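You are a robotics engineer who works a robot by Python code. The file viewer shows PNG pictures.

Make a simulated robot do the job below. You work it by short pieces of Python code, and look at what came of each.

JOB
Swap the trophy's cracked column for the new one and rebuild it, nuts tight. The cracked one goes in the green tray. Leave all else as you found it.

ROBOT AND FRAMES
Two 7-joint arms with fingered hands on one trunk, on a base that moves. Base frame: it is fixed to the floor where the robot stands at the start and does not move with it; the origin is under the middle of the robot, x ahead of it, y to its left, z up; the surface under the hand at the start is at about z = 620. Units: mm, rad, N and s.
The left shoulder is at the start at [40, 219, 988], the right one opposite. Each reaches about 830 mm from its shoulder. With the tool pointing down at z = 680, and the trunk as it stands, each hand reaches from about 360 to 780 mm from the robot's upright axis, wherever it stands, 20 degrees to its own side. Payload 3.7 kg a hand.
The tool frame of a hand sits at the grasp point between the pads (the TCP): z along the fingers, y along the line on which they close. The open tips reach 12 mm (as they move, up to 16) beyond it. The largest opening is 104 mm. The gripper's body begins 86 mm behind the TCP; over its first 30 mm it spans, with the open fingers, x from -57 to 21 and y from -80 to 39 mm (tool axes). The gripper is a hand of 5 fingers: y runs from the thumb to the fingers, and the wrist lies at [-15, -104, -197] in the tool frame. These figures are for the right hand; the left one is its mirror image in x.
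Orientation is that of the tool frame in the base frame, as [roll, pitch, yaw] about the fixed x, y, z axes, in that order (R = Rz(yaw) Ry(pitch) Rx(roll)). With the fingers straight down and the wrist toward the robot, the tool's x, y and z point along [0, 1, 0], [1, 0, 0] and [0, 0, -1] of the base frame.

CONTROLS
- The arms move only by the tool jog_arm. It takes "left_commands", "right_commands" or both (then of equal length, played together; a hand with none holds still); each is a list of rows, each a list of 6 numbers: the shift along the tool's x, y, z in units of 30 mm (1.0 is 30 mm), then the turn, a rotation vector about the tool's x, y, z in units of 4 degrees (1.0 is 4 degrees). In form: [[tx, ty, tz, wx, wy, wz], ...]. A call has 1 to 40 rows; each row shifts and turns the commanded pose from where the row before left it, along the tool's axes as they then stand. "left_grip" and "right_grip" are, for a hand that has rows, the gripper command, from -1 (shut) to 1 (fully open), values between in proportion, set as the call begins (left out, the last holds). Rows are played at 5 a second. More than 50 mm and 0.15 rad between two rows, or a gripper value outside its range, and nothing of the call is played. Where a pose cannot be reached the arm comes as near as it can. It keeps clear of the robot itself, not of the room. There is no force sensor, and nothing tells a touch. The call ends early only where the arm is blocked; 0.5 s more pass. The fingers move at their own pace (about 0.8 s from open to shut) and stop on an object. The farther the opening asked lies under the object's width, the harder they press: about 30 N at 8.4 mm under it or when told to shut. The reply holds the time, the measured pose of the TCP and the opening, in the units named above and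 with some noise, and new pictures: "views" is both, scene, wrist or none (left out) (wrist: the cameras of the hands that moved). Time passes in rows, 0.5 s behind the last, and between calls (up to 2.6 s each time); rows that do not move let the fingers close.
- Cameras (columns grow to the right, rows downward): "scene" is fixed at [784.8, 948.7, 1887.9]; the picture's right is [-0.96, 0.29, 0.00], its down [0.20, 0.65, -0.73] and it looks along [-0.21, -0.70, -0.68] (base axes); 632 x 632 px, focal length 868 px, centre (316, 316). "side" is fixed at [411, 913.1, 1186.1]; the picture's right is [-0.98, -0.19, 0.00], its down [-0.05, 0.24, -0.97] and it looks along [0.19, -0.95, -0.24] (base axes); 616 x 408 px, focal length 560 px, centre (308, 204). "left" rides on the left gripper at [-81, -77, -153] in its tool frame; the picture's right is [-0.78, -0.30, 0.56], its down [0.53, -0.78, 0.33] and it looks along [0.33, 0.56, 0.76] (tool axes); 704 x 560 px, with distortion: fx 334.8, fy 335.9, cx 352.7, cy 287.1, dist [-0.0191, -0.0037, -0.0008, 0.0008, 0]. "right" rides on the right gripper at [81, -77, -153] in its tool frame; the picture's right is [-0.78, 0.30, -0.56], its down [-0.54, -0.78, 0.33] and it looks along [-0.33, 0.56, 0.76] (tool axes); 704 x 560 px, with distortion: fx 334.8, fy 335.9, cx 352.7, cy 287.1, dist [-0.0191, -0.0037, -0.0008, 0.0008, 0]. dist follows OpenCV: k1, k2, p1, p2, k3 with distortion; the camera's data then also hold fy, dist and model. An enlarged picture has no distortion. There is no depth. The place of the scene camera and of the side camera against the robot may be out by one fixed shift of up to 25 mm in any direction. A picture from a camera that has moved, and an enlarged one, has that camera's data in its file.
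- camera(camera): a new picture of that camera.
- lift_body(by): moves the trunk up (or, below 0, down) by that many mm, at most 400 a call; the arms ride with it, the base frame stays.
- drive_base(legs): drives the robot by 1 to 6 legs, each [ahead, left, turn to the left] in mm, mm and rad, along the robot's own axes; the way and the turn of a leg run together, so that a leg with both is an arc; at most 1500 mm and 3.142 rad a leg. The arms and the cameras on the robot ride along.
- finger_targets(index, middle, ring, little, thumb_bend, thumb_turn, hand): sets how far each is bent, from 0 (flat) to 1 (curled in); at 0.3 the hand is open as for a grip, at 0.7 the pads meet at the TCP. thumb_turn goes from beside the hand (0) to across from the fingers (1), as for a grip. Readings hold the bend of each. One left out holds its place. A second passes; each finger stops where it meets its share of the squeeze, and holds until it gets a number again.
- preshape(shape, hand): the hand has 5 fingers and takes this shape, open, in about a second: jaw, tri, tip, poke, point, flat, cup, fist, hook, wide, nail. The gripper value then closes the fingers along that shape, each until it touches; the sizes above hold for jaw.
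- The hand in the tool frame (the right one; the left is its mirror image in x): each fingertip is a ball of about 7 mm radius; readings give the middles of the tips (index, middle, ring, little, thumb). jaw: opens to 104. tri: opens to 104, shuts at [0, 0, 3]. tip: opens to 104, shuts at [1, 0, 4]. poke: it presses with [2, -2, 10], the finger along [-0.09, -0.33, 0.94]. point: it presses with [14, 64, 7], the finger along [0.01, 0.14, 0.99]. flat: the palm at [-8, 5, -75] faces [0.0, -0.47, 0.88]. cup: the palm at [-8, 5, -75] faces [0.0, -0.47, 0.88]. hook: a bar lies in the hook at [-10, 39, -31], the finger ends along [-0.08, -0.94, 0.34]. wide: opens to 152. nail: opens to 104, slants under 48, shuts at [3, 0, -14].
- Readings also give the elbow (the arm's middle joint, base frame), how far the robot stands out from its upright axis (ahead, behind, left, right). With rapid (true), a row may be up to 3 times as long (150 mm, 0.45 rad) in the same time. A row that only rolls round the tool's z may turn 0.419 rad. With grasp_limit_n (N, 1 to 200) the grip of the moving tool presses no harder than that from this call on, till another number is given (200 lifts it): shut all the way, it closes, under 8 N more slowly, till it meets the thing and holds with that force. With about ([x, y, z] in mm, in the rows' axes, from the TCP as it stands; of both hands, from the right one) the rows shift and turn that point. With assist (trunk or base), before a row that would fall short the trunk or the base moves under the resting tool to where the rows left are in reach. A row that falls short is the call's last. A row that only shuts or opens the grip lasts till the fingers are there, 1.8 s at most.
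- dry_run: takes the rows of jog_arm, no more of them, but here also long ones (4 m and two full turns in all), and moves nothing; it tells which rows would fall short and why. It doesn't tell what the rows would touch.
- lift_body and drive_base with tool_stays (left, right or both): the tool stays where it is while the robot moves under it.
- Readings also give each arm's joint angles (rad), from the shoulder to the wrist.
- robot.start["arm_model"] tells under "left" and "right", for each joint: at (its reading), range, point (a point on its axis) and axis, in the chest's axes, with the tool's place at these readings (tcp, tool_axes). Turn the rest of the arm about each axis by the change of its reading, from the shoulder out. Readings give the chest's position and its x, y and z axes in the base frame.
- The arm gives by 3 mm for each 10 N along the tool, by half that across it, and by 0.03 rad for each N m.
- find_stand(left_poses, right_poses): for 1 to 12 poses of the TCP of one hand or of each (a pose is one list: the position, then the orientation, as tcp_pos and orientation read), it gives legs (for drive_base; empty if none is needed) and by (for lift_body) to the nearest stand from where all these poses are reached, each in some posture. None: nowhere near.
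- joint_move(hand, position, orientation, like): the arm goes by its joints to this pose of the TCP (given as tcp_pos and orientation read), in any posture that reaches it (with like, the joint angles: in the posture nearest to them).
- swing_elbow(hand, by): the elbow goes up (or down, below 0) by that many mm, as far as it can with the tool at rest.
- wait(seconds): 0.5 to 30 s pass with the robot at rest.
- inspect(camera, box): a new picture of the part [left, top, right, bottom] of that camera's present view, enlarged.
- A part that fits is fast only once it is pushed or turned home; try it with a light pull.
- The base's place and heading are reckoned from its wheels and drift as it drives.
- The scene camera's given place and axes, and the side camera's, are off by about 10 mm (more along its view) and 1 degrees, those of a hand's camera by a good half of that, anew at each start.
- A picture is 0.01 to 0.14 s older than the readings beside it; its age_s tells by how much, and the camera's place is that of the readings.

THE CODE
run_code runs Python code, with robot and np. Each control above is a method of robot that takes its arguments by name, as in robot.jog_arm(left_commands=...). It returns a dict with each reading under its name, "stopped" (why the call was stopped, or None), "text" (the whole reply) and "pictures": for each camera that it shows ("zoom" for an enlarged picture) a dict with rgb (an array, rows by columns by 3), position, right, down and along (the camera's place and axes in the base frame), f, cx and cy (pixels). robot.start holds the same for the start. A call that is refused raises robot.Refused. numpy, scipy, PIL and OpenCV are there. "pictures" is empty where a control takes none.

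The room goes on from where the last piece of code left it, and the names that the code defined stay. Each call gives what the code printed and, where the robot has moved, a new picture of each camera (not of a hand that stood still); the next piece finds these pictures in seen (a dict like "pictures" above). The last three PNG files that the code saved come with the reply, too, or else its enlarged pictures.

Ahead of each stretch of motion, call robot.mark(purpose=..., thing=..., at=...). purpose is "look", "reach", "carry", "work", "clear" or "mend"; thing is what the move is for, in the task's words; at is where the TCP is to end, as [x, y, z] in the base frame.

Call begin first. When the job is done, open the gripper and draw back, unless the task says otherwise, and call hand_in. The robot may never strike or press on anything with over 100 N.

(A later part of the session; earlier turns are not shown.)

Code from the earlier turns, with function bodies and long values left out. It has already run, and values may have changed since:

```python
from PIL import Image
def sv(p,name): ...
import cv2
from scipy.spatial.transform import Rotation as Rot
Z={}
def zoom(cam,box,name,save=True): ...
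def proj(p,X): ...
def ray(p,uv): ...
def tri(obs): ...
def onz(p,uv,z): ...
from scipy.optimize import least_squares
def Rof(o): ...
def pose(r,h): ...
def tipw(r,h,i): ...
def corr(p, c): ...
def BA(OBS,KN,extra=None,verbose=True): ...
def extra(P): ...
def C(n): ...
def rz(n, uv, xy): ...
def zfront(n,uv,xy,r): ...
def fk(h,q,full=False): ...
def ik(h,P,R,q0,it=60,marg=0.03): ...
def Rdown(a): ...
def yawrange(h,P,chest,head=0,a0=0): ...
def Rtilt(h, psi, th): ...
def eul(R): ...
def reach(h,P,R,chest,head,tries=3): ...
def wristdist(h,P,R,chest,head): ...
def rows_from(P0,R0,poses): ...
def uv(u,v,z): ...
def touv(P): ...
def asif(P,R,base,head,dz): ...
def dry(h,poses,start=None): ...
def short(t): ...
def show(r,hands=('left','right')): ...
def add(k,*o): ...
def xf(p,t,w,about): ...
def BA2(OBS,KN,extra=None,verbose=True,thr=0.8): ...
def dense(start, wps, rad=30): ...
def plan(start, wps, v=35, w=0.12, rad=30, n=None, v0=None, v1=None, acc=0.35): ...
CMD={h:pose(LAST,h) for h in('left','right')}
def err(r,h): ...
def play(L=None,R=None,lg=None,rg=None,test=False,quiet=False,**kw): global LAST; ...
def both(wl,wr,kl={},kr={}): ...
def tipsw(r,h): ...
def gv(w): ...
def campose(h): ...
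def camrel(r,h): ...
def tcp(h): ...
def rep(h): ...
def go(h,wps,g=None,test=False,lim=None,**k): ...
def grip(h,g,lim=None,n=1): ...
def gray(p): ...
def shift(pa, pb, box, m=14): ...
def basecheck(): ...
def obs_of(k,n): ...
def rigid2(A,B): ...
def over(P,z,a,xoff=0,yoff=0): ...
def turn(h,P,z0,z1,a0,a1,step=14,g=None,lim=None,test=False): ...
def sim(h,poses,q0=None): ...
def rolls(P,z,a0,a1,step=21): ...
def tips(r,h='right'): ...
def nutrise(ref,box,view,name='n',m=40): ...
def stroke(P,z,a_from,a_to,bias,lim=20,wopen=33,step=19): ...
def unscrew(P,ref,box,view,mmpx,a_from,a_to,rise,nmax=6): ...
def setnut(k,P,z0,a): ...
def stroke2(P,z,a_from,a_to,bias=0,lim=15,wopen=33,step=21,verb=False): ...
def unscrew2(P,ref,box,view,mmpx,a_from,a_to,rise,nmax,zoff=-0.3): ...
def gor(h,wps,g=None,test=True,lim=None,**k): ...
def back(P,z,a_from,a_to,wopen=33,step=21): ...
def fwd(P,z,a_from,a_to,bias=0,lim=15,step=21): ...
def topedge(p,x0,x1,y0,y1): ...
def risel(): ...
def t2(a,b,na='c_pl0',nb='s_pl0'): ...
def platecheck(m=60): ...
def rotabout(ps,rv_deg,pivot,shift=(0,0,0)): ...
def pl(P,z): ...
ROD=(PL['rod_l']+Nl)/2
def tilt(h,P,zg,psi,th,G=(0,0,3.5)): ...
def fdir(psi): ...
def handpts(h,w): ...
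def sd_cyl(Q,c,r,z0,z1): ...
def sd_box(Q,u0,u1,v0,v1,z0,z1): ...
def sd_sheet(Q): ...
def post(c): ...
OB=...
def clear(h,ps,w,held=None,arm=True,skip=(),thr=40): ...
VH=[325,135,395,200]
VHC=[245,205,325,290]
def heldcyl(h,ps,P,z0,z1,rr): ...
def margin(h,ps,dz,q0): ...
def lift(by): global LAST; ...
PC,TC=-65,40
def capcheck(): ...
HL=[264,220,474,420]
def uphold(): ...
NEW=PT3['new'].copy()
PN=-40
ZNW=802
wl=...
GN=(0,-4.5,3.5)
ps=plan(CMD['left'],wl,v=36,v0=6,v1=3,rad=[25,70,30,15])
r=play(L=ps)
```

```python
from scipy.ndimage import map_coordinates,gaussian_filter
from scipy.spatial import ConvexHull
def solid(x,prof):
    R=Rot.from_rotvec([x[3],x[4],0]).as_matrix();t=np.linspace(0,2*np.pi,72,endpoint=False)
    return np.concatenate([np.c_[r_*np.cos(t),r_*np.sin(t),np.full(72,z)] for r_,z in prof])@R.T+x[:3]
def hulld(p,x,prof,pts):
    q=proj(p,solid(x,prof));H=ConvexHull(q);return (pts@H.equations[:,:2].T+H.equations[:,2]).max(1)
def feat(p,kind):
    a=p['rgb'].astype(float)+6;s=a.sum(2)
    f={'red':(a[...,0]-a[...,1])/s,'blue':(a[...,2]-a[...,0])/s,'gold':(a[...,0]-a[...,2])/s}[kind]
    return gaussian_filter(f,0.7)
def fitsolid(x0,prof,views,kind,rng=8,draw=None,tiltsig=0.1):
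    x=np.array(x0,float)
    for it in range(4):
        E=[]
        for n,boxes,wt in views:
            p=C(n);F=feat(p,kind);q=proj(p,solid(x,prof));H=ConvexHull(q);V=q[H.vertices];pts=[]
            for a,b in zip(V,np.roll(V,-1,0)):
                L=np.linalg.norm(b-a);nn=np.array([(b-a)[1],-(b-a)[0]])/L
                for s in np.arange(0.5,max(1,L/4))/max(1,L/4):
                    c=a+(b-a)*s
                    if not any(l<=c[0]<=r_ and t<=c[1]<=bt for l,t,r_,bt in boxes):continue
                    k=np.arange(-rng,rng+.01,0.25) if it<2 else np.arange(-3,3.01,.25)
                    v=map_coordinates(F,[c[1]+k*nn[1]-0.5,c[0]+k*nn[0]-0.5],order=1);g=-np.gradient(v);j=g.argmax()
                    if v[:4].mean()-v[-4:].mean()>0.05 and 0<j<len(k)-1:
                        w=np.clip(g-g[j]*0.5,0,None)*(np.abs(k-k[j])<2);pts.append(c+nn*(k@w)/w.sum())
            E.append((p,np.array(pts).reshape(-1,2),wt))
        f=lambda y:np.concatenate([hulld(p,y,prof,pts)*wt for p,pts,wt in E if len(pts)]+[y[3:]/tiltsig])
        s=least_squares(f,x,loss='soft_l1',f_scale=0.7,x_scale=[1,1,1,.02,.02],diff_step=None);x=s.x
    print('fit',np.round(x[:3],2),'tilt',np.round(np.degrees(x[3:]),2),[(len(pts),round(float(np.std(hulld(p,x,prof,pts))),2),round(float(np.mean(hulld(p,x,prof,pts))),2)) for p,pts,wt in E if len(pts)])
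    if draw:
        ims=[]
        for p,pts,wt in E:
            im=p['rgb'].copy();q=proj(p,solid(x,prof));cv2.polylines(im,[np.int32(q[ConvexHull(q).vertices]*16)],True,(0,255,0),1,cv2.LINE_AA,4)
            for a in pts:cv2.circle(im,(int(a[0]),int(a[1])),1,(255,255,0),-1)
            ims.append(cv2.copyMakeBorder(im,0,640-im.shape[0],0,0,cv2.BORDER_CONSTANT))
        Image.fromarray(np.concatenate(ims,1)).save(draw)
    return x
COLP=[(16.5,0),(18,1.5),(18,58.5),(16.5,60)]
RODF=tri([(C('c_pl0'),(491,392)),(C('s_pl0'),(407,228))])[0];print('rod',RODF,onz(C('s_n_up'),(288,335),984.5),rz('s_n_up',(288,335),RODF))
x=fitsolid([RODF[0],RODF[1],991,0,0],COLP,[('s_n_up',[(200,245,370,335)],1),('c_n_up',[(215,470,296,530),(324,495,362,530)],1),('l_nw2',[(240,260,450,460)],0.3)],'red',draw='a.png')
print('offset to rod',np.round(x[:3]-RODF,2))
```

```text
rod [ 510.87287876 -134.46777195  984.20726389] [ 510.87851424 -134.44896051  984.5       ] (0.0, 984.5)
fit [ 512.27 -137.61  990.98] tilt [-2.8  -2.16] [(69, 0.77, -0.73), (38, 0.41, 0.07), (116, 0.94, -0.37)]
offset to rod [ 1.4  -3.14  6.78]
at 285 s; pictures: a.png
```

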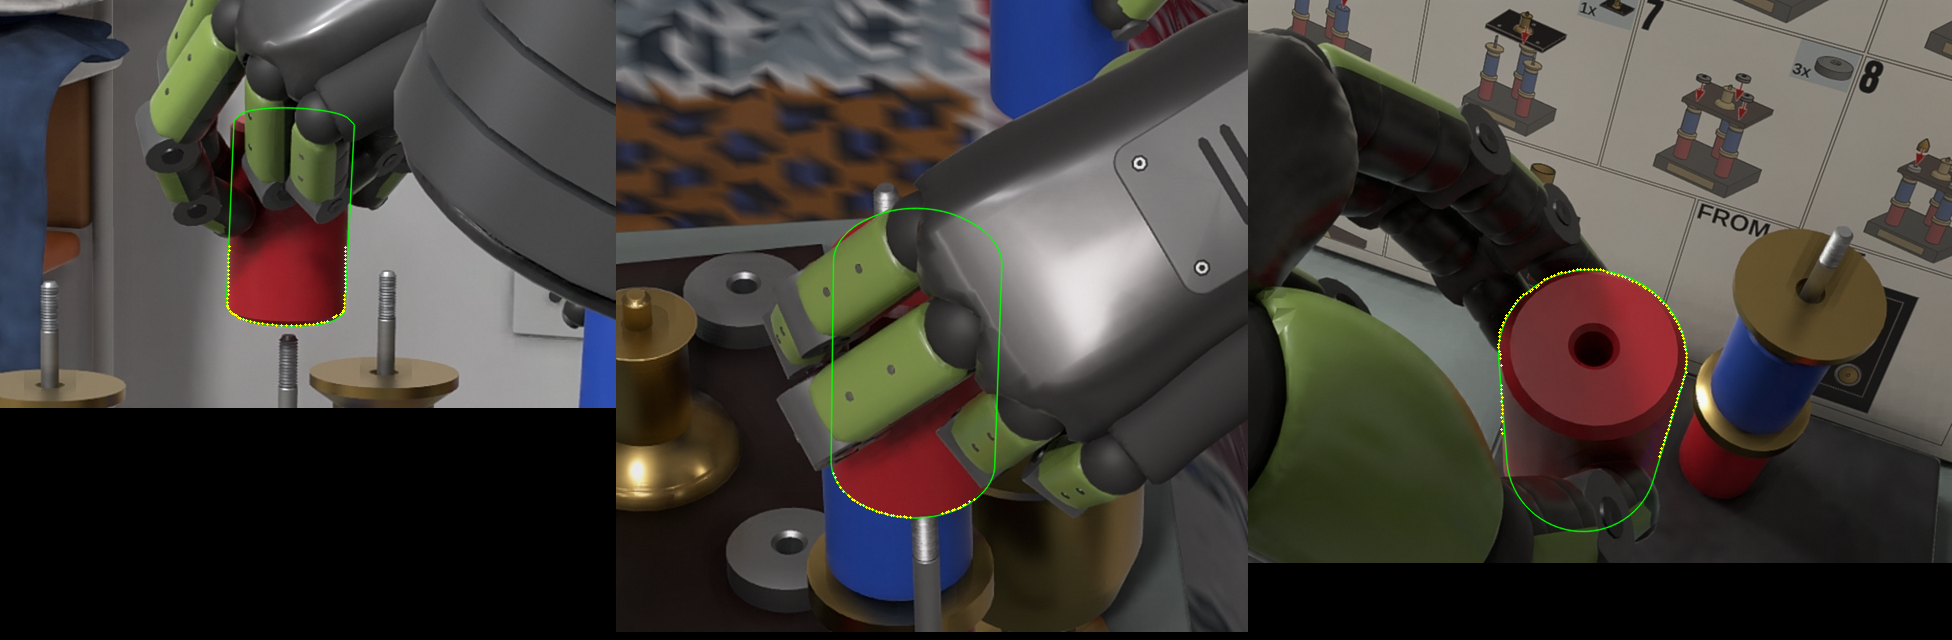

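```python
def colp(r_,H,c): return [(r_-c,0),(r_,c),(r_,H-c),(r_-c,H)]
for r_,H,c in((18,60,1.5),(17.9,58,1.5),(17.9,58,2),(17.8,59,2),(17.8,57,1.5)):
    print(r_,H,c,end=' ')
    fitsolid([NEW[0],NEW[1],765,0,0],colp(r_,H,c),[('s_new',[(0,0,616,408)],1),('c_new',[(0,0,632,632)],1)],'red',tiltsig=1e-4,draw='b.png')
for r_,H,c in((17.9,58,1.5),(17.9,58,2),(17.8,59,2)):
  for wt in(0.3,0.02):
    x=fitsolid([RODF[0],RODF[1],991,0,0],colp(r_,H,c),[('s_n_up',[(200,245,370,335),(220,105,244,160)],1),('c_n_up',[(215,470,296,530),(324,495,362,530),(205,210,262,248)],1),('l_nw2',[(240,260,450,460)],wt)],'red',draw='a.png')
    print('   offset to rod',np.round(x[:3]-RODF,2))
```

```text
18 60 1.5 fit [874.75 200.88 765.06] tilt [-0.  0.] [(134, 0.61, -0.53), (114, 0.6, -0.93)]
17.9 58 1.5 fit [874.73 201.04 765.99] tilt [0. 0.] [(132, 1.24, 0.53), (114, 0.49, -0.04)]
17.9 58 2 fit [874.82 200.64 765.16] tilt [0. 0.] [(116, 1.4, 0.43), (112, 0.72, 0.34)]
17.8 59 2 fit [874.72 201.03 765.5 ] tilt [0. 0.] [(133, 1.05, 0.6), (115, 0.53, 0.21)]
17.8 57 1.5 fit [874.78 200.78 765.99] tilt [0. 0.] [(101, 1.28, 0.52), (114, 0.75, 0.57)]
fit [ 512.02 -137.47  991.01] tilt [-2.65 -0.73] [(84, 0.88, -0.37), (38, 0.29, 0.2), (118, 0.93, 1.0)]
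   offset to rod [ 1.14 -3.01  6.8 ]
fit [ 512.13 -137.55  991.2 ] tilt [-3.68 -1.28] [(83, 0.87, -0.31), (39, 0.42, 0.21), (66, 1.66, 0.43)]
   offset to rod [ 1.26 -3.08  6.99]
fit [ 512.   -136.91  990.7 ] tilt [-1.6 -0.7] [(81, 0.86, -0.4), (37, 0.39, 0.2), (94, 0.78, 1.05)]
   offset to rod [ 1.12 -2.44  6.49]
fit [ 512.09 -137.    990.64] tilt [-1.62 -1.18] [(79, 0.72, -0.45), (35, 0.38, 0.24), (86, 1.01, 0.93)]
   offset to rod [ 1.22 -2.53  6.43]
fit [ 511.96 -136.81  990.7 ] tilt [-1.67 -0.73] [(84, 0.72, -0.18), (36, 0.6, 0.34), (114, 0.92, 1.04)]
   offset to rod [ 1.09 -2.34  6.49]
fit [ 512.02 -136.88  990.64] tilt [-1.65 -0.96] [(84, 0.7, -0.2), (35, 0.54, 0.37), (101, 0.88, 1.0)]
   offset to rod [ 1.14 -2.42  6.44]
at 285 s; pictures: b.png, a.png
```

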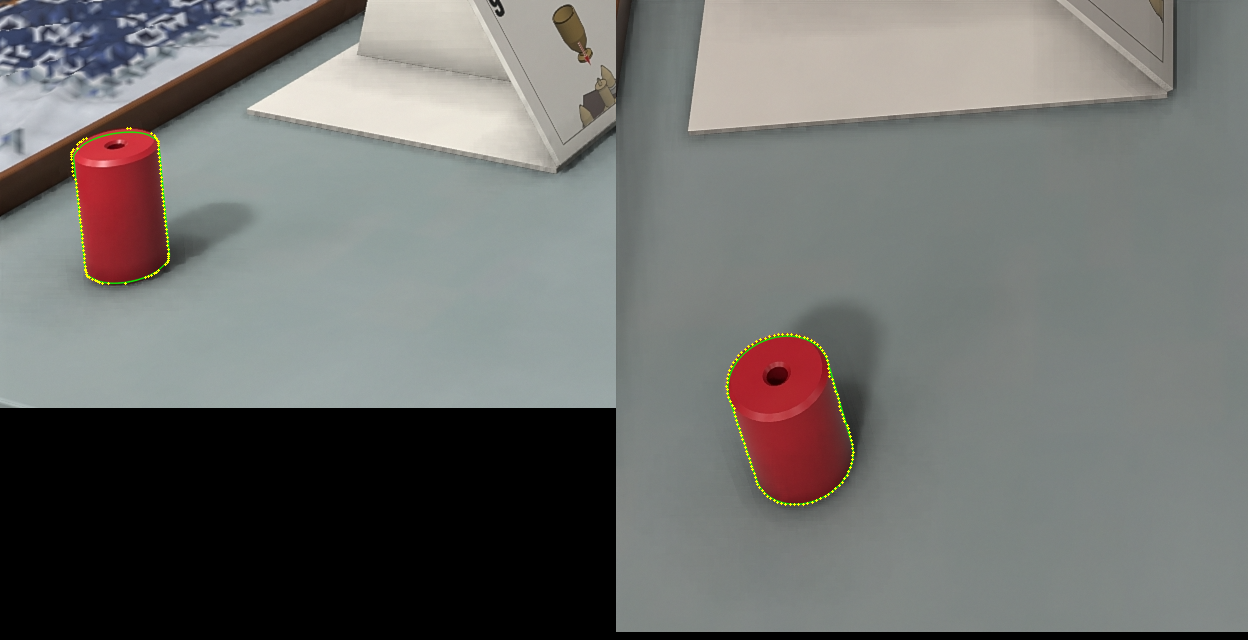

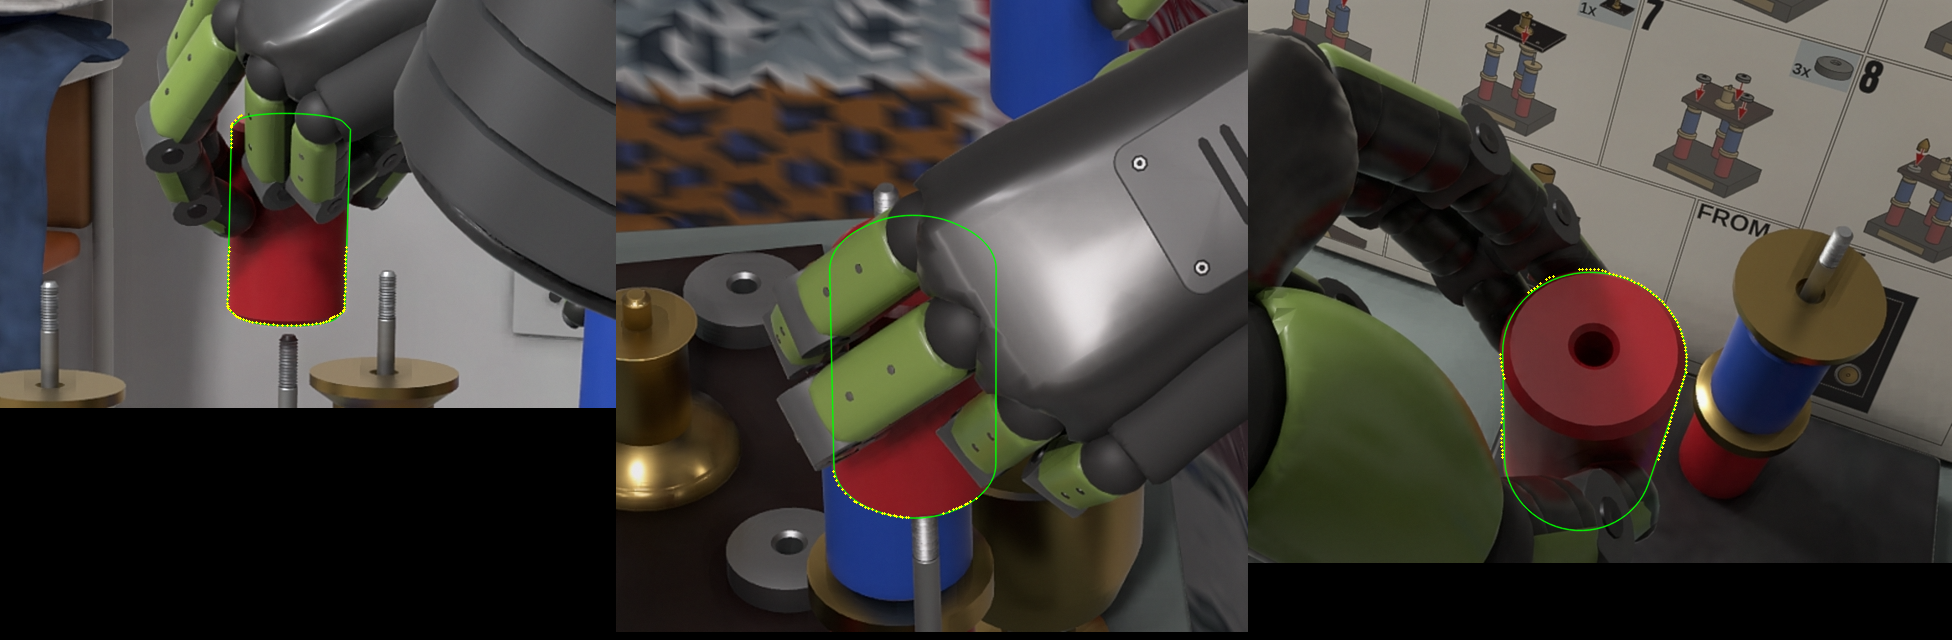

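```python
COLP=colp(17.9,60,2)
tgt=rotabout(CMD['left'],[1.5,0.7,0],x[:3],(-1.1,2.4,-3.0))
r=go('left',[tgt],v=2.5,w=0.02,v0=2,v1=2)
zoom('left',HL,'l_nw3',save=False);zoom('side',VH,'s_n_up2',save=False);zoom('scene',VHC,'c_n_up2',save=False)
x=fitsolid([RODF[0],RODF[1],988,0,0],COLP,[('s_n_up2',[(200,255,370,345),(220,110,244,170)],1),('c_n_up2',[(215,480,296,545),(324,505,362,545)],1),('l_nw3',[(240,260,450,460)],0.1)],'red',draw='a.png')
print('   offset to rod',np.round(x[:3]-RODF,2))
```

```text
left t 286.3 pos [511.9, -129.1, 1030.0] err [-1.4  0.5  0.2] [-0.11 -0.13  0.11] w 26.6 bend [0.62, 0.63, 1.0, 1.0, 0.56, 1.0]
  cam-tcp [ 511.6 -129.3 1030.9] err [-1.8  0.3  1.1] [-0.06 -0.14  0.11]
fit [ 510.69 -135.16  988.05] tilt [-0.77 -0.77] [(83, 0.61, -0.46), (35, 0.6, 0.25), (122, 1.29, 0.16)]
   offset to rod [-0.18 -0.7   3.85]
at 286 s; pictures: scene, side, a.png
```

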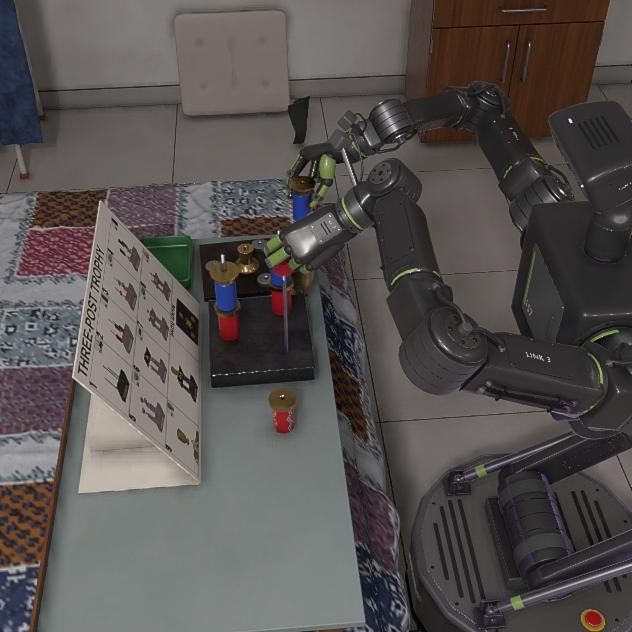

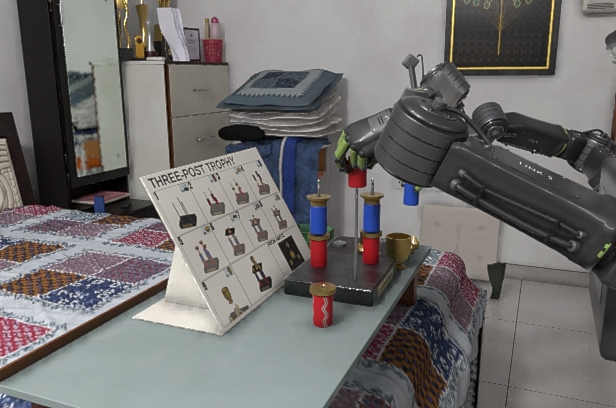

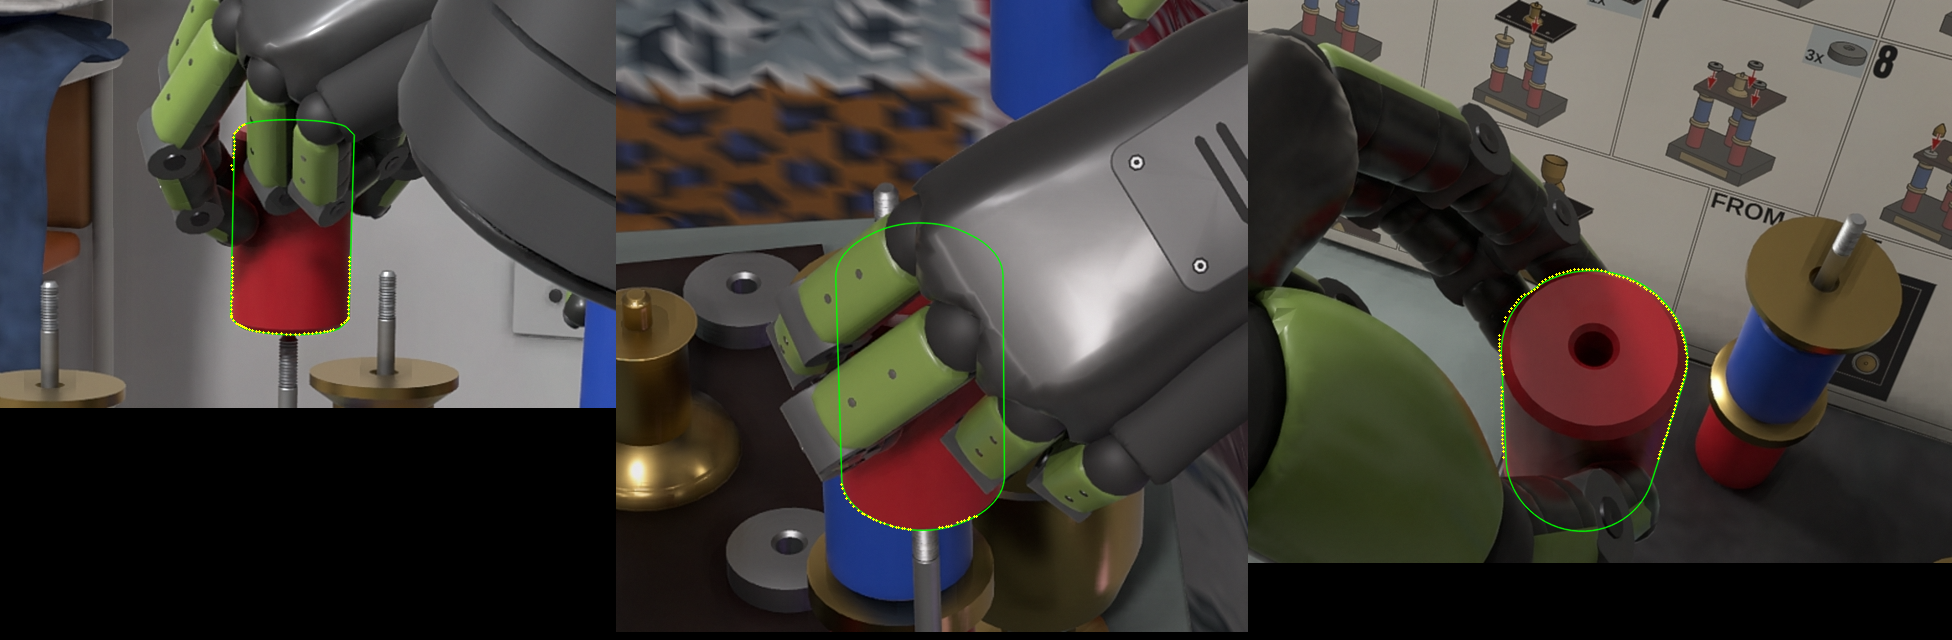

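```python
def moved(h,d): return (CMD[h][0]+np.array(d,float),CMD[h][1])
r=go('left',[moved('left',(0.1,0.4,-16))],v=4,v0=3,v1=4)
p=zoom('left',HL,'a');s=shift(Z['l_nw3'],p,(300,310,395,390),m=40);print('in hand',s)
if abs(s[0])<8 and abs(s[1])<8 and err(r,'left')[0][2]<3:
    r=go('left',[moved('left',(0,0,-172.5))],v=20,v0=5,v1=2.5,acc=0.2);print(tips(r,'left'))
    p=zoom('left',HL,'a');print('in hand',shift(Z['l_nw3'],p,(300,335,395,390),m=40))
zoom('scene',[245,285,330,380],'b');capcheck();basecheck()
```

```text
left t 287.5 pos [514.0, -129.2, 1015.6] err [ 0.6 -0.   1.8] [-0.22 -0.18  0.11] w 26.6 bend [0.62, 0.63, 1.0, 1.0, 0.56, 1.0]
  cam-tcp [ 512.1 -128.4 1014.8] err [-1.3  0.7  1. ] [-0.22 -0.18  0.17]
in hand (0.1, 0.1, 1.0)
left t 290.4 pos [514.3, -128.3, 842.9] err [0.9 0.9 1.6] [-0.13 -0.09  0.07] w 26.6 bend [0.62, 0.63, 1.0, 1.0, 0.56, 1.0]
  cam-tcp [ 512.4 -129.   842.8] err [-1.   0.1  1.5] [-0.19 -0.08  0.07]
[[-8.7, 16.0, 4.0], [8.7, 15.5, 3.8], [0.3, -27.1, 2.5]]
in hand (4.1, 9.8, 0.84)
  cap in hand (7.7, 6.0, 0.9) t 290.4
  base shift px: side (-0.0, 0.0, 1.0) (-0.0, 0.0, 0.99) scene (-0.0, 0.1, 1.0) (-0.0, -0.1, 1.0)
at 290 s; pictures: scene, left, side, a.png, b.png
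```

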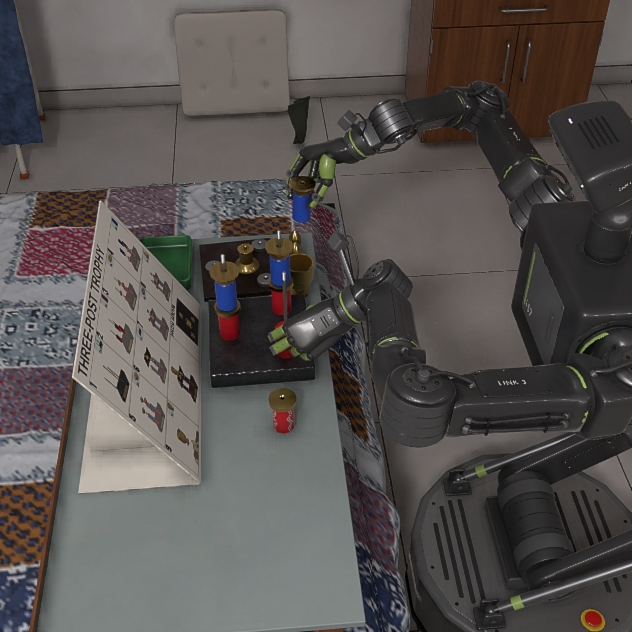

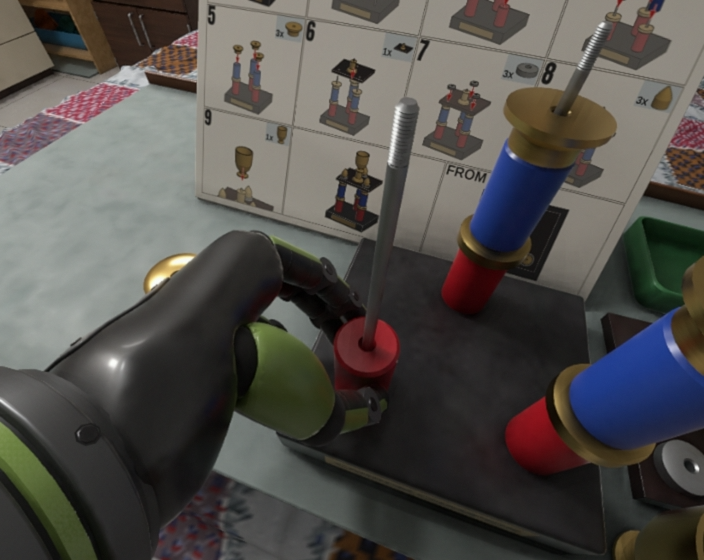

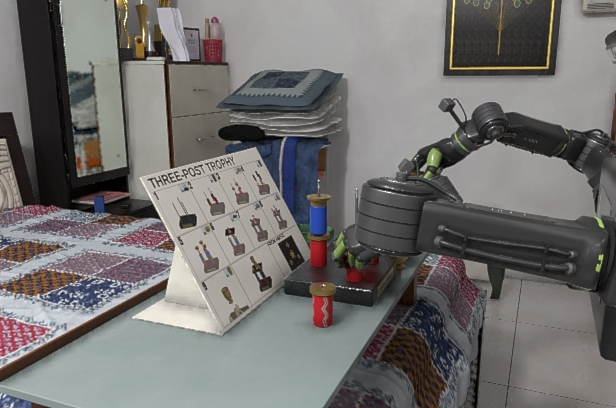

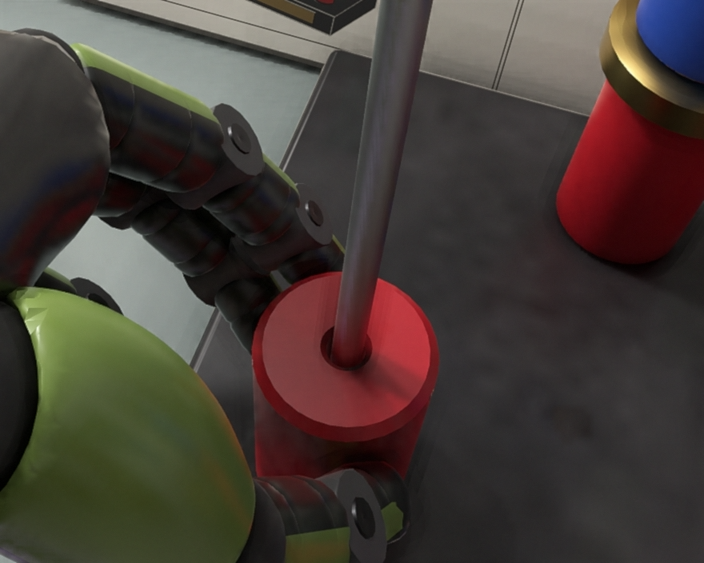

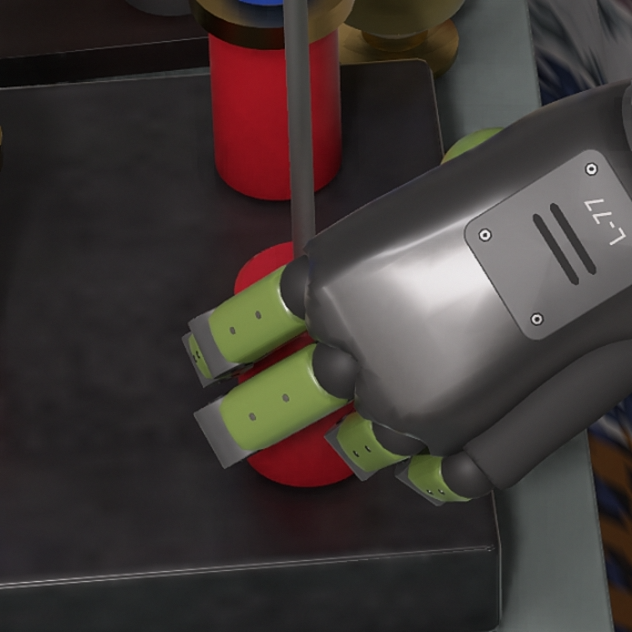

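```python
robot.mark(purpose='clear',thing='new column',at=[float(x) for x in ROD*[1,1,0]-fdir(PC)*60+[0,0,880]])
r=grip('left',gv(66))
zoom('scene',[250,375,320,445],'c_cr');zoom('side',[295,272,350,332],'s_cr');zoom('scene',[245,285,330,380],'b')
```

```text
left t 291.9 pos [514.3, -128.3, 843.2] err [0.9 0.9 1.9] [-0.27 -0.2   0.11] w 66.0 bend [0.44, 0.45, 0.96, 0.96, 0.46, 0.99]
  cam-tcp [ 512.3 -129.   843.1] err [-1.1  0.1  1.8] [-0.19 -0.09  0.07]
  tips [[-8.5, 39.2, 3.8], [9.3, 39.7, 4.6], [0.0, -40.6, 3.1]]
at 292 s; pictures: scene, left, side, c_cr.png, s_cr.png, b.png
```

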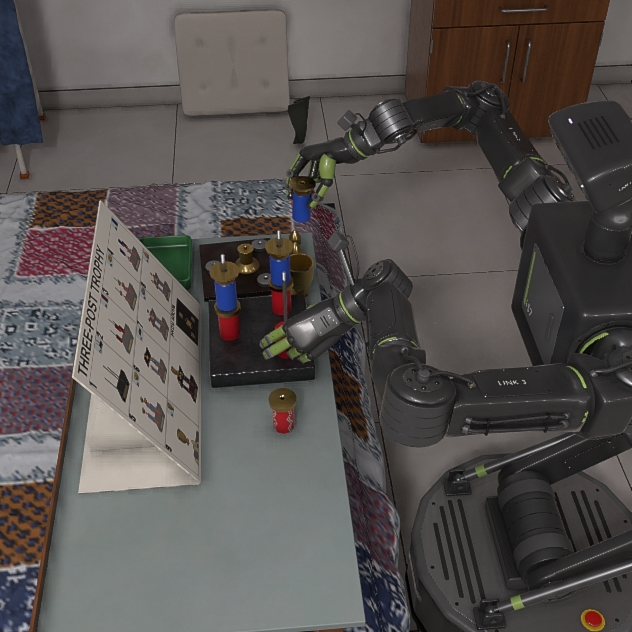

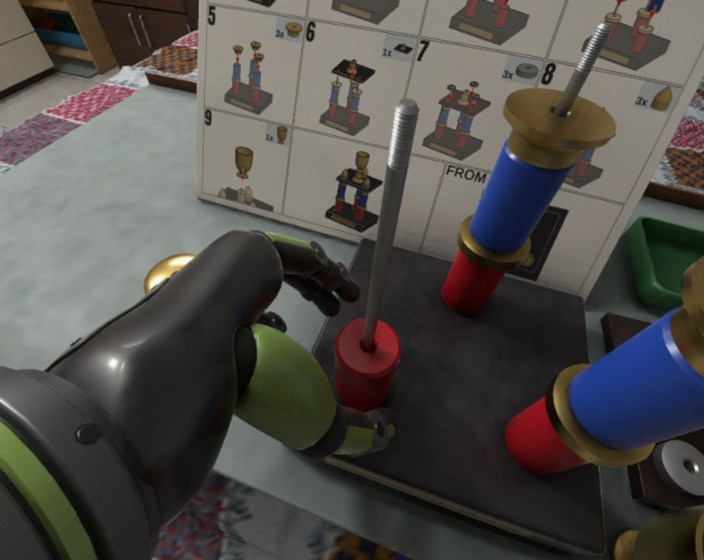

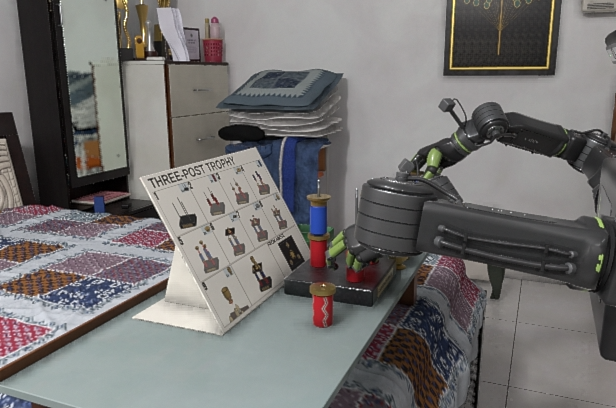

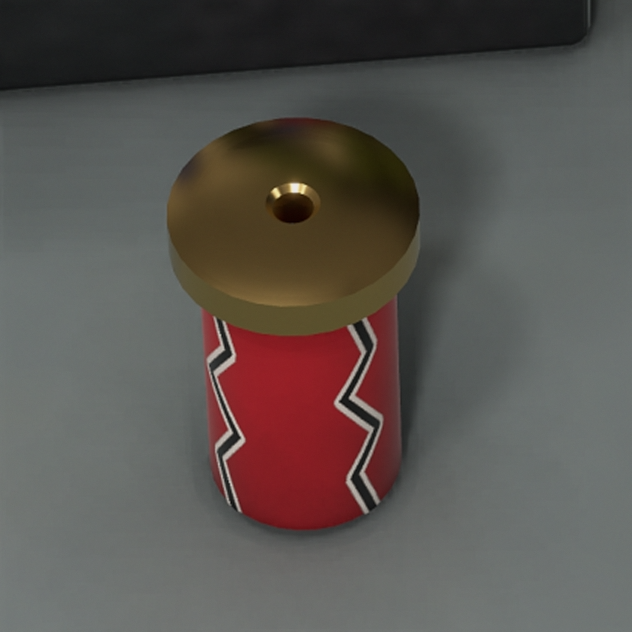

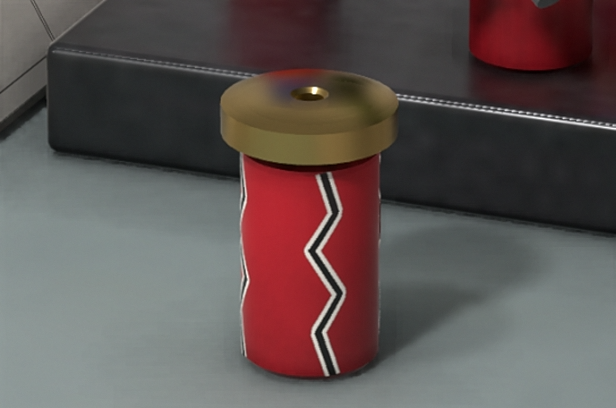

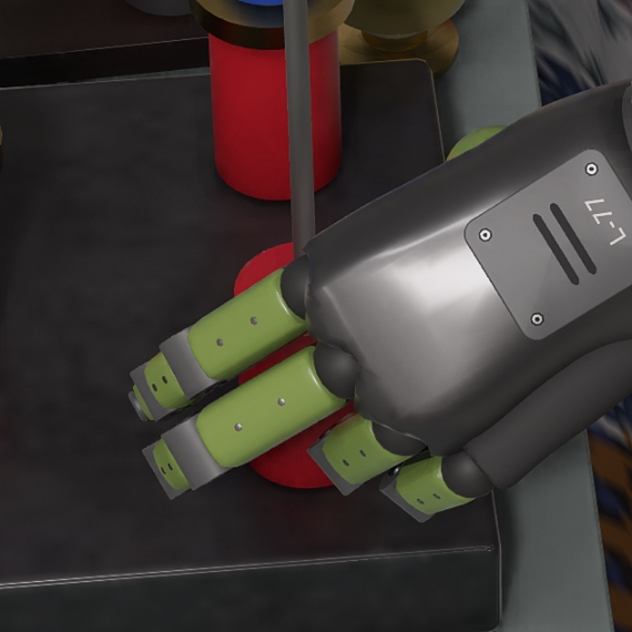

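```python
RG,e=tri([(C('c_cr'),(292.5,203)),(C('s_cr'),(309.5,93.5))]);print(RG,e)
zr=[zfront('s_cr',(308,134),RG,23),zfront('s_cr',(308,165),RG,23)];print('rim',zr,rz('s_cr',(221,103),RG),rz('s_cr',(398,103),RG),zfront('s_cr',(311,377),RG,16.5))
ZR=np.mean(zr);PR,TR_=-70,20;GR=(0,-3,3.5)
OB['post_l']=lambda Q:np.minimum(sd_cyl(Q,ROD,3,800,985),sd_cyl(Q,ROD,18,800,860))
robot.mark(purpose='reach',thing='ring',at=[float(RG[0]),float(RG[1]),float(ZR)])
wl=[tilt('left',ROD-fdir(PC)*62,885,PC,TC-4),tilt('left',RG-fdir(PR)*8,895,PR,TR_,GR),tilt('left',RG,ZR-1.5,PR,TR_,GR)]
ps=plan(CMD['left'],wl,v=30,v0=8,v1=3,rad=[30,35]);ok=play(L=ps,test=True);clear('left',ps,68)
if ok:
    r=play(L=ps,lg=gv(66));rep('left');print(tipsw(r,'left')[[0,1,4]],r['left_joint angles'])
    zoom('left',HL,'a');zoom('side',[285,255,360,332],'b');zoom('scene',[240,360,330,450],'c');capcheck()
```

```text
[5.54976321e+02 6.61333409e-01 8.36057347e+02] [0.18111704947030502, 0.1811170494704289]
rim [834.3, 826.0] (22.7, 833.7) (23.0, 833.8) 764.9
dry [11] every row is in reach
clearance {'base': (27.6, 0.0, (9, 40, 3)), 'post_l': (11.7, 0.0, (0, -41, 3)), 'cracked': (9.4, 10.5, (0, -41, -2))}
left t 294.6 pos [559.1, 2.7, 833.3] err [ 1.7 -0.1  1.4] [ 0.25 -0.17 -0.07] w 66.1 bend [0.44, 0.45, 0.95, 0.96, 0.46, 0.99]
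  cam-tcp [557.    3.  833.6] err [-0.4  0.2  1.7] [ 0.13 -0.16  0.09]
[[599.1   7.3 832.8]
 [594.   23.  826. ]
 [521.3 -12.1 830.2]] [1.77, 0.511, -1.703, 1.906, -2.147, 1.468, -1.011]
  cap in hand (8.3, 4.0, 0.91) t 294.6
at 295 s; pictures: scene, left, side, a.png, b.png, c.png
```

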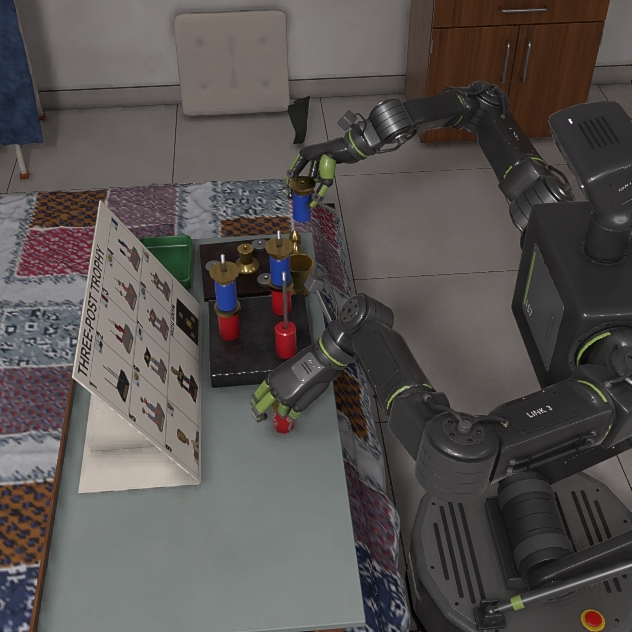

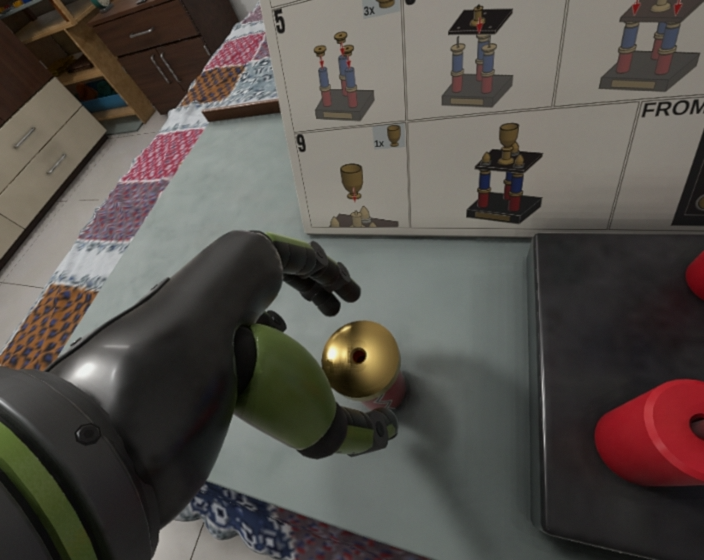

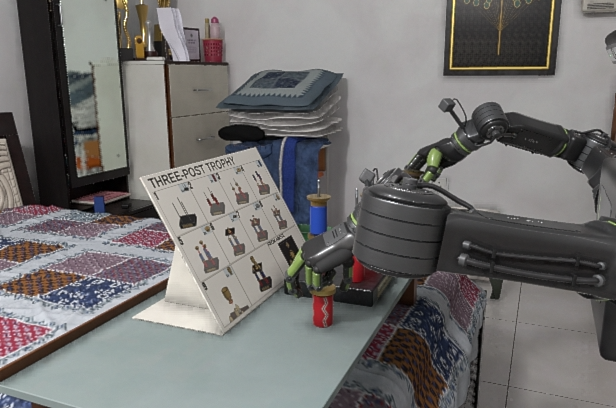

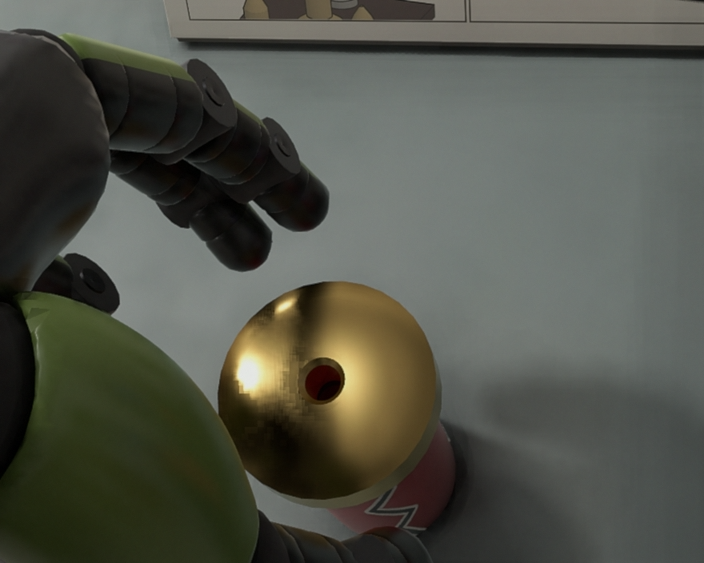

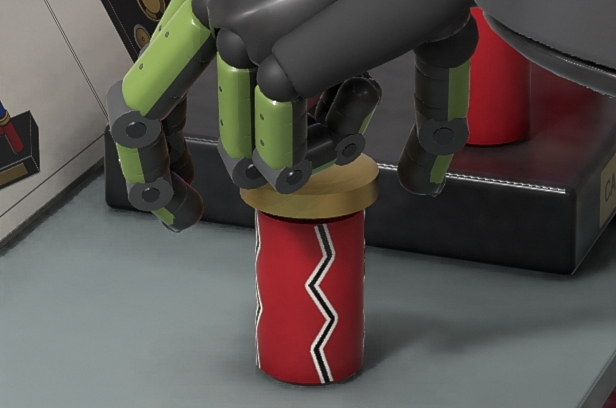

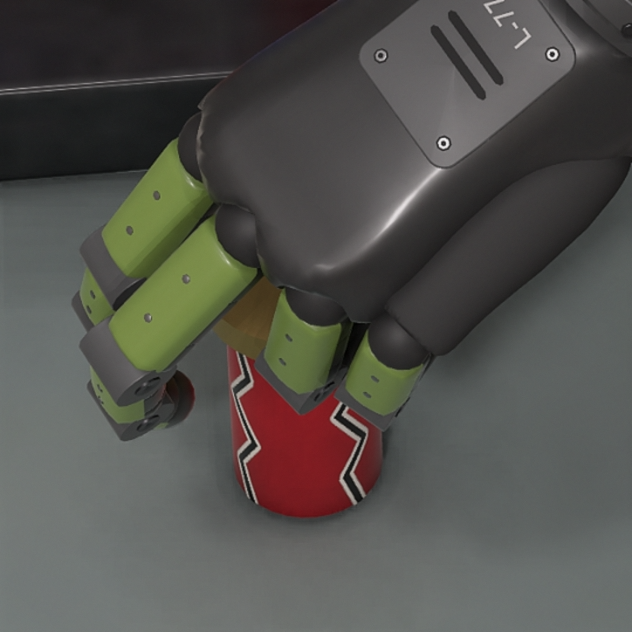

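```python
r=grip('left',-1,lim=7)
zoom('left',HL,'l_r1',save=False)
robot.mark(purpose='carry',thing='ring',at=[float(ROD[0]),float(ROD[1]),868])
r=go('left',[moved('left',(0,0,22))],v=10,v0=4,v1=8);print(tips(r,'left'))
zoom('left',HL,'l_r2');zoom('side',[285,255,360,332],'b')
```

```text
left t 296.3 pos [559.0, 3.0, 833.3] err [1.6 0.2 1.4] [ 0.25 -0.17 -0.07] w 38.6 bend [0.56, 0.57, 0.97, 0.98, 0.55, 1.0]
  cam-tcp [556.9   3.2 833.6] err [-0.5  0.4  1.6] [ 0.12 -0.17  0.1 ]
  tips [[-8.6, 25.5, 3.6], [9.0, 25.1, 3.5], [-0.5, -30.1, 3.3]]
left t 297.4 pos [556.6, 4.7, 855.7] err [-0.8  1.9  1.8] [ 0.14 -0.21  0.04] w 38.9 bend [0.56, 0.57, 1.0, 1.0, 0.55, 1.0]
  cam-tcp [558.3   2.5 854.4] err [ 0.9 -0.4  0.5] [ 0.   -0.22  0.13]
[[-8.6, 25.5, 3.6], [9.0, 25.1, 3.5], [-0.5, -30.1, 3.3]]
at 297 s; pictures: scene, left, side, l_r2.png, b.png
```

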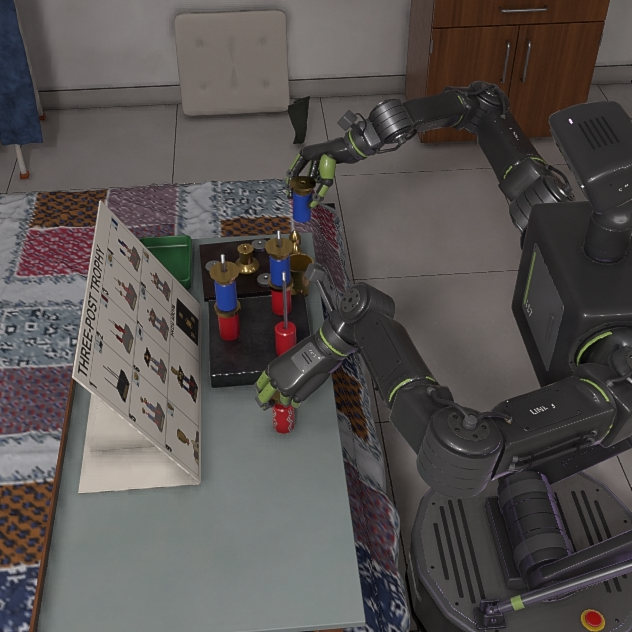

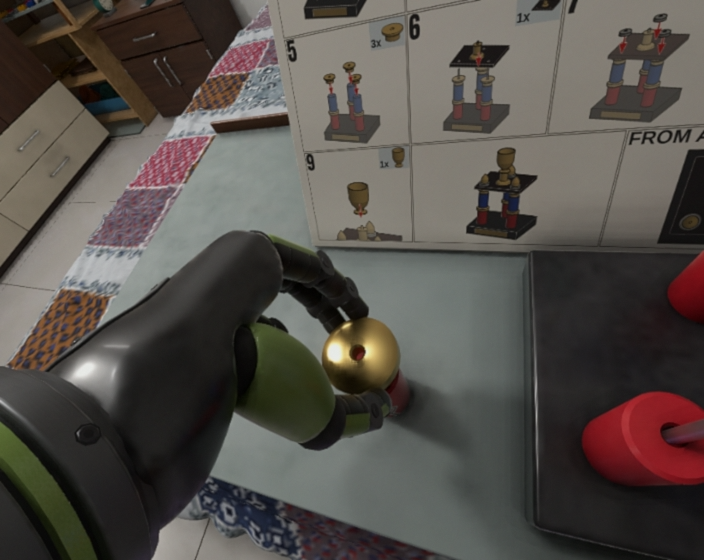

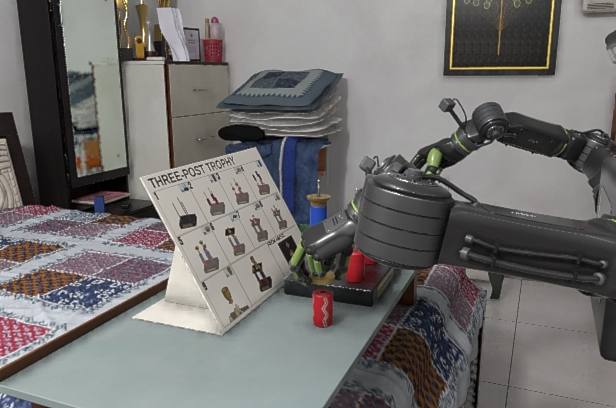

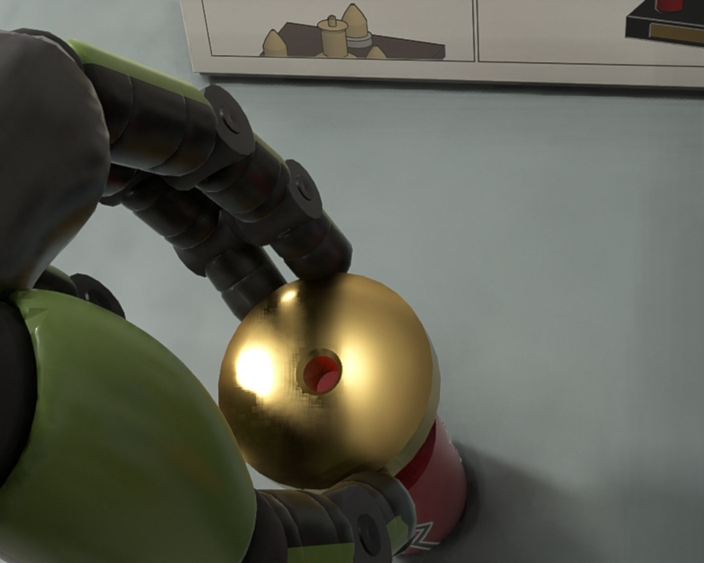

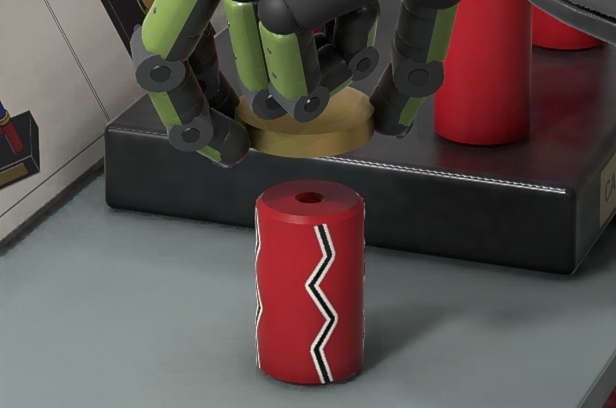

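```python
GR=(0,-2,3.5);TR2=23;RT=RODF+[0.5,-0.2,0]
wl=[tilt('left',RG,920,PR,TR_,GR),tilt('left',uv(530,30,0),1030,PR,TR2,GR),tilt('left',RT,1025,PR,TR2,GR),tilt('left',RT,994,PR,TR2,GR)]
ps=plan(CMD['left'],wl,v=32,v0=8,v1=2.5,rad=[40,30,15]);ok=play(L=ps,test=True)
held=np.array([[20*np.cos(t),-2+20*np.sin(t),3.5+20*np.cos(t)*0.36,6,0] for t in np.linspace(0,6.28,12)]+[[0,-2,3.5,6,0]])
clear('left',ps,40,held=held,skip=('cracked',))
if ok:
    r=play(L=ps);rep('left');print(tips(r,'left'))
    zoom('left',HL,'l_r3');zoom('side',[322,150,392,215],'s_r3');zoom('scene',[245,225,325,305],'c_r3');capcheck()
```

```text
dry [12] every row is in reach
clearance {'post_l': (3.0, 11.5, (0, -2, 3))}
left t 300.3 pos [513.8, -132.0, 999.2] err [1.  0.7 2. ] [-0.06 -0.28  0.23] w 39.1 bend [0.57, 0.57, 1.0, 1.0, 0.55, 1.0]
  cam-tcp [ 513.1 -132.4  998.2] err [0.3 0.3 1. ] [ 0.03 -0.34  0.26]
[[-8.7, 24.8, 4.1], [8.6, 24.3, 3.2], [0.5, -30.9, 3.8]]
  cap in hand (6.6, 6.3, 0.9) t 300.3
at 300 s; pictures: scene, left, side, l_r3.png, s_r3.png, c_r3.png
```

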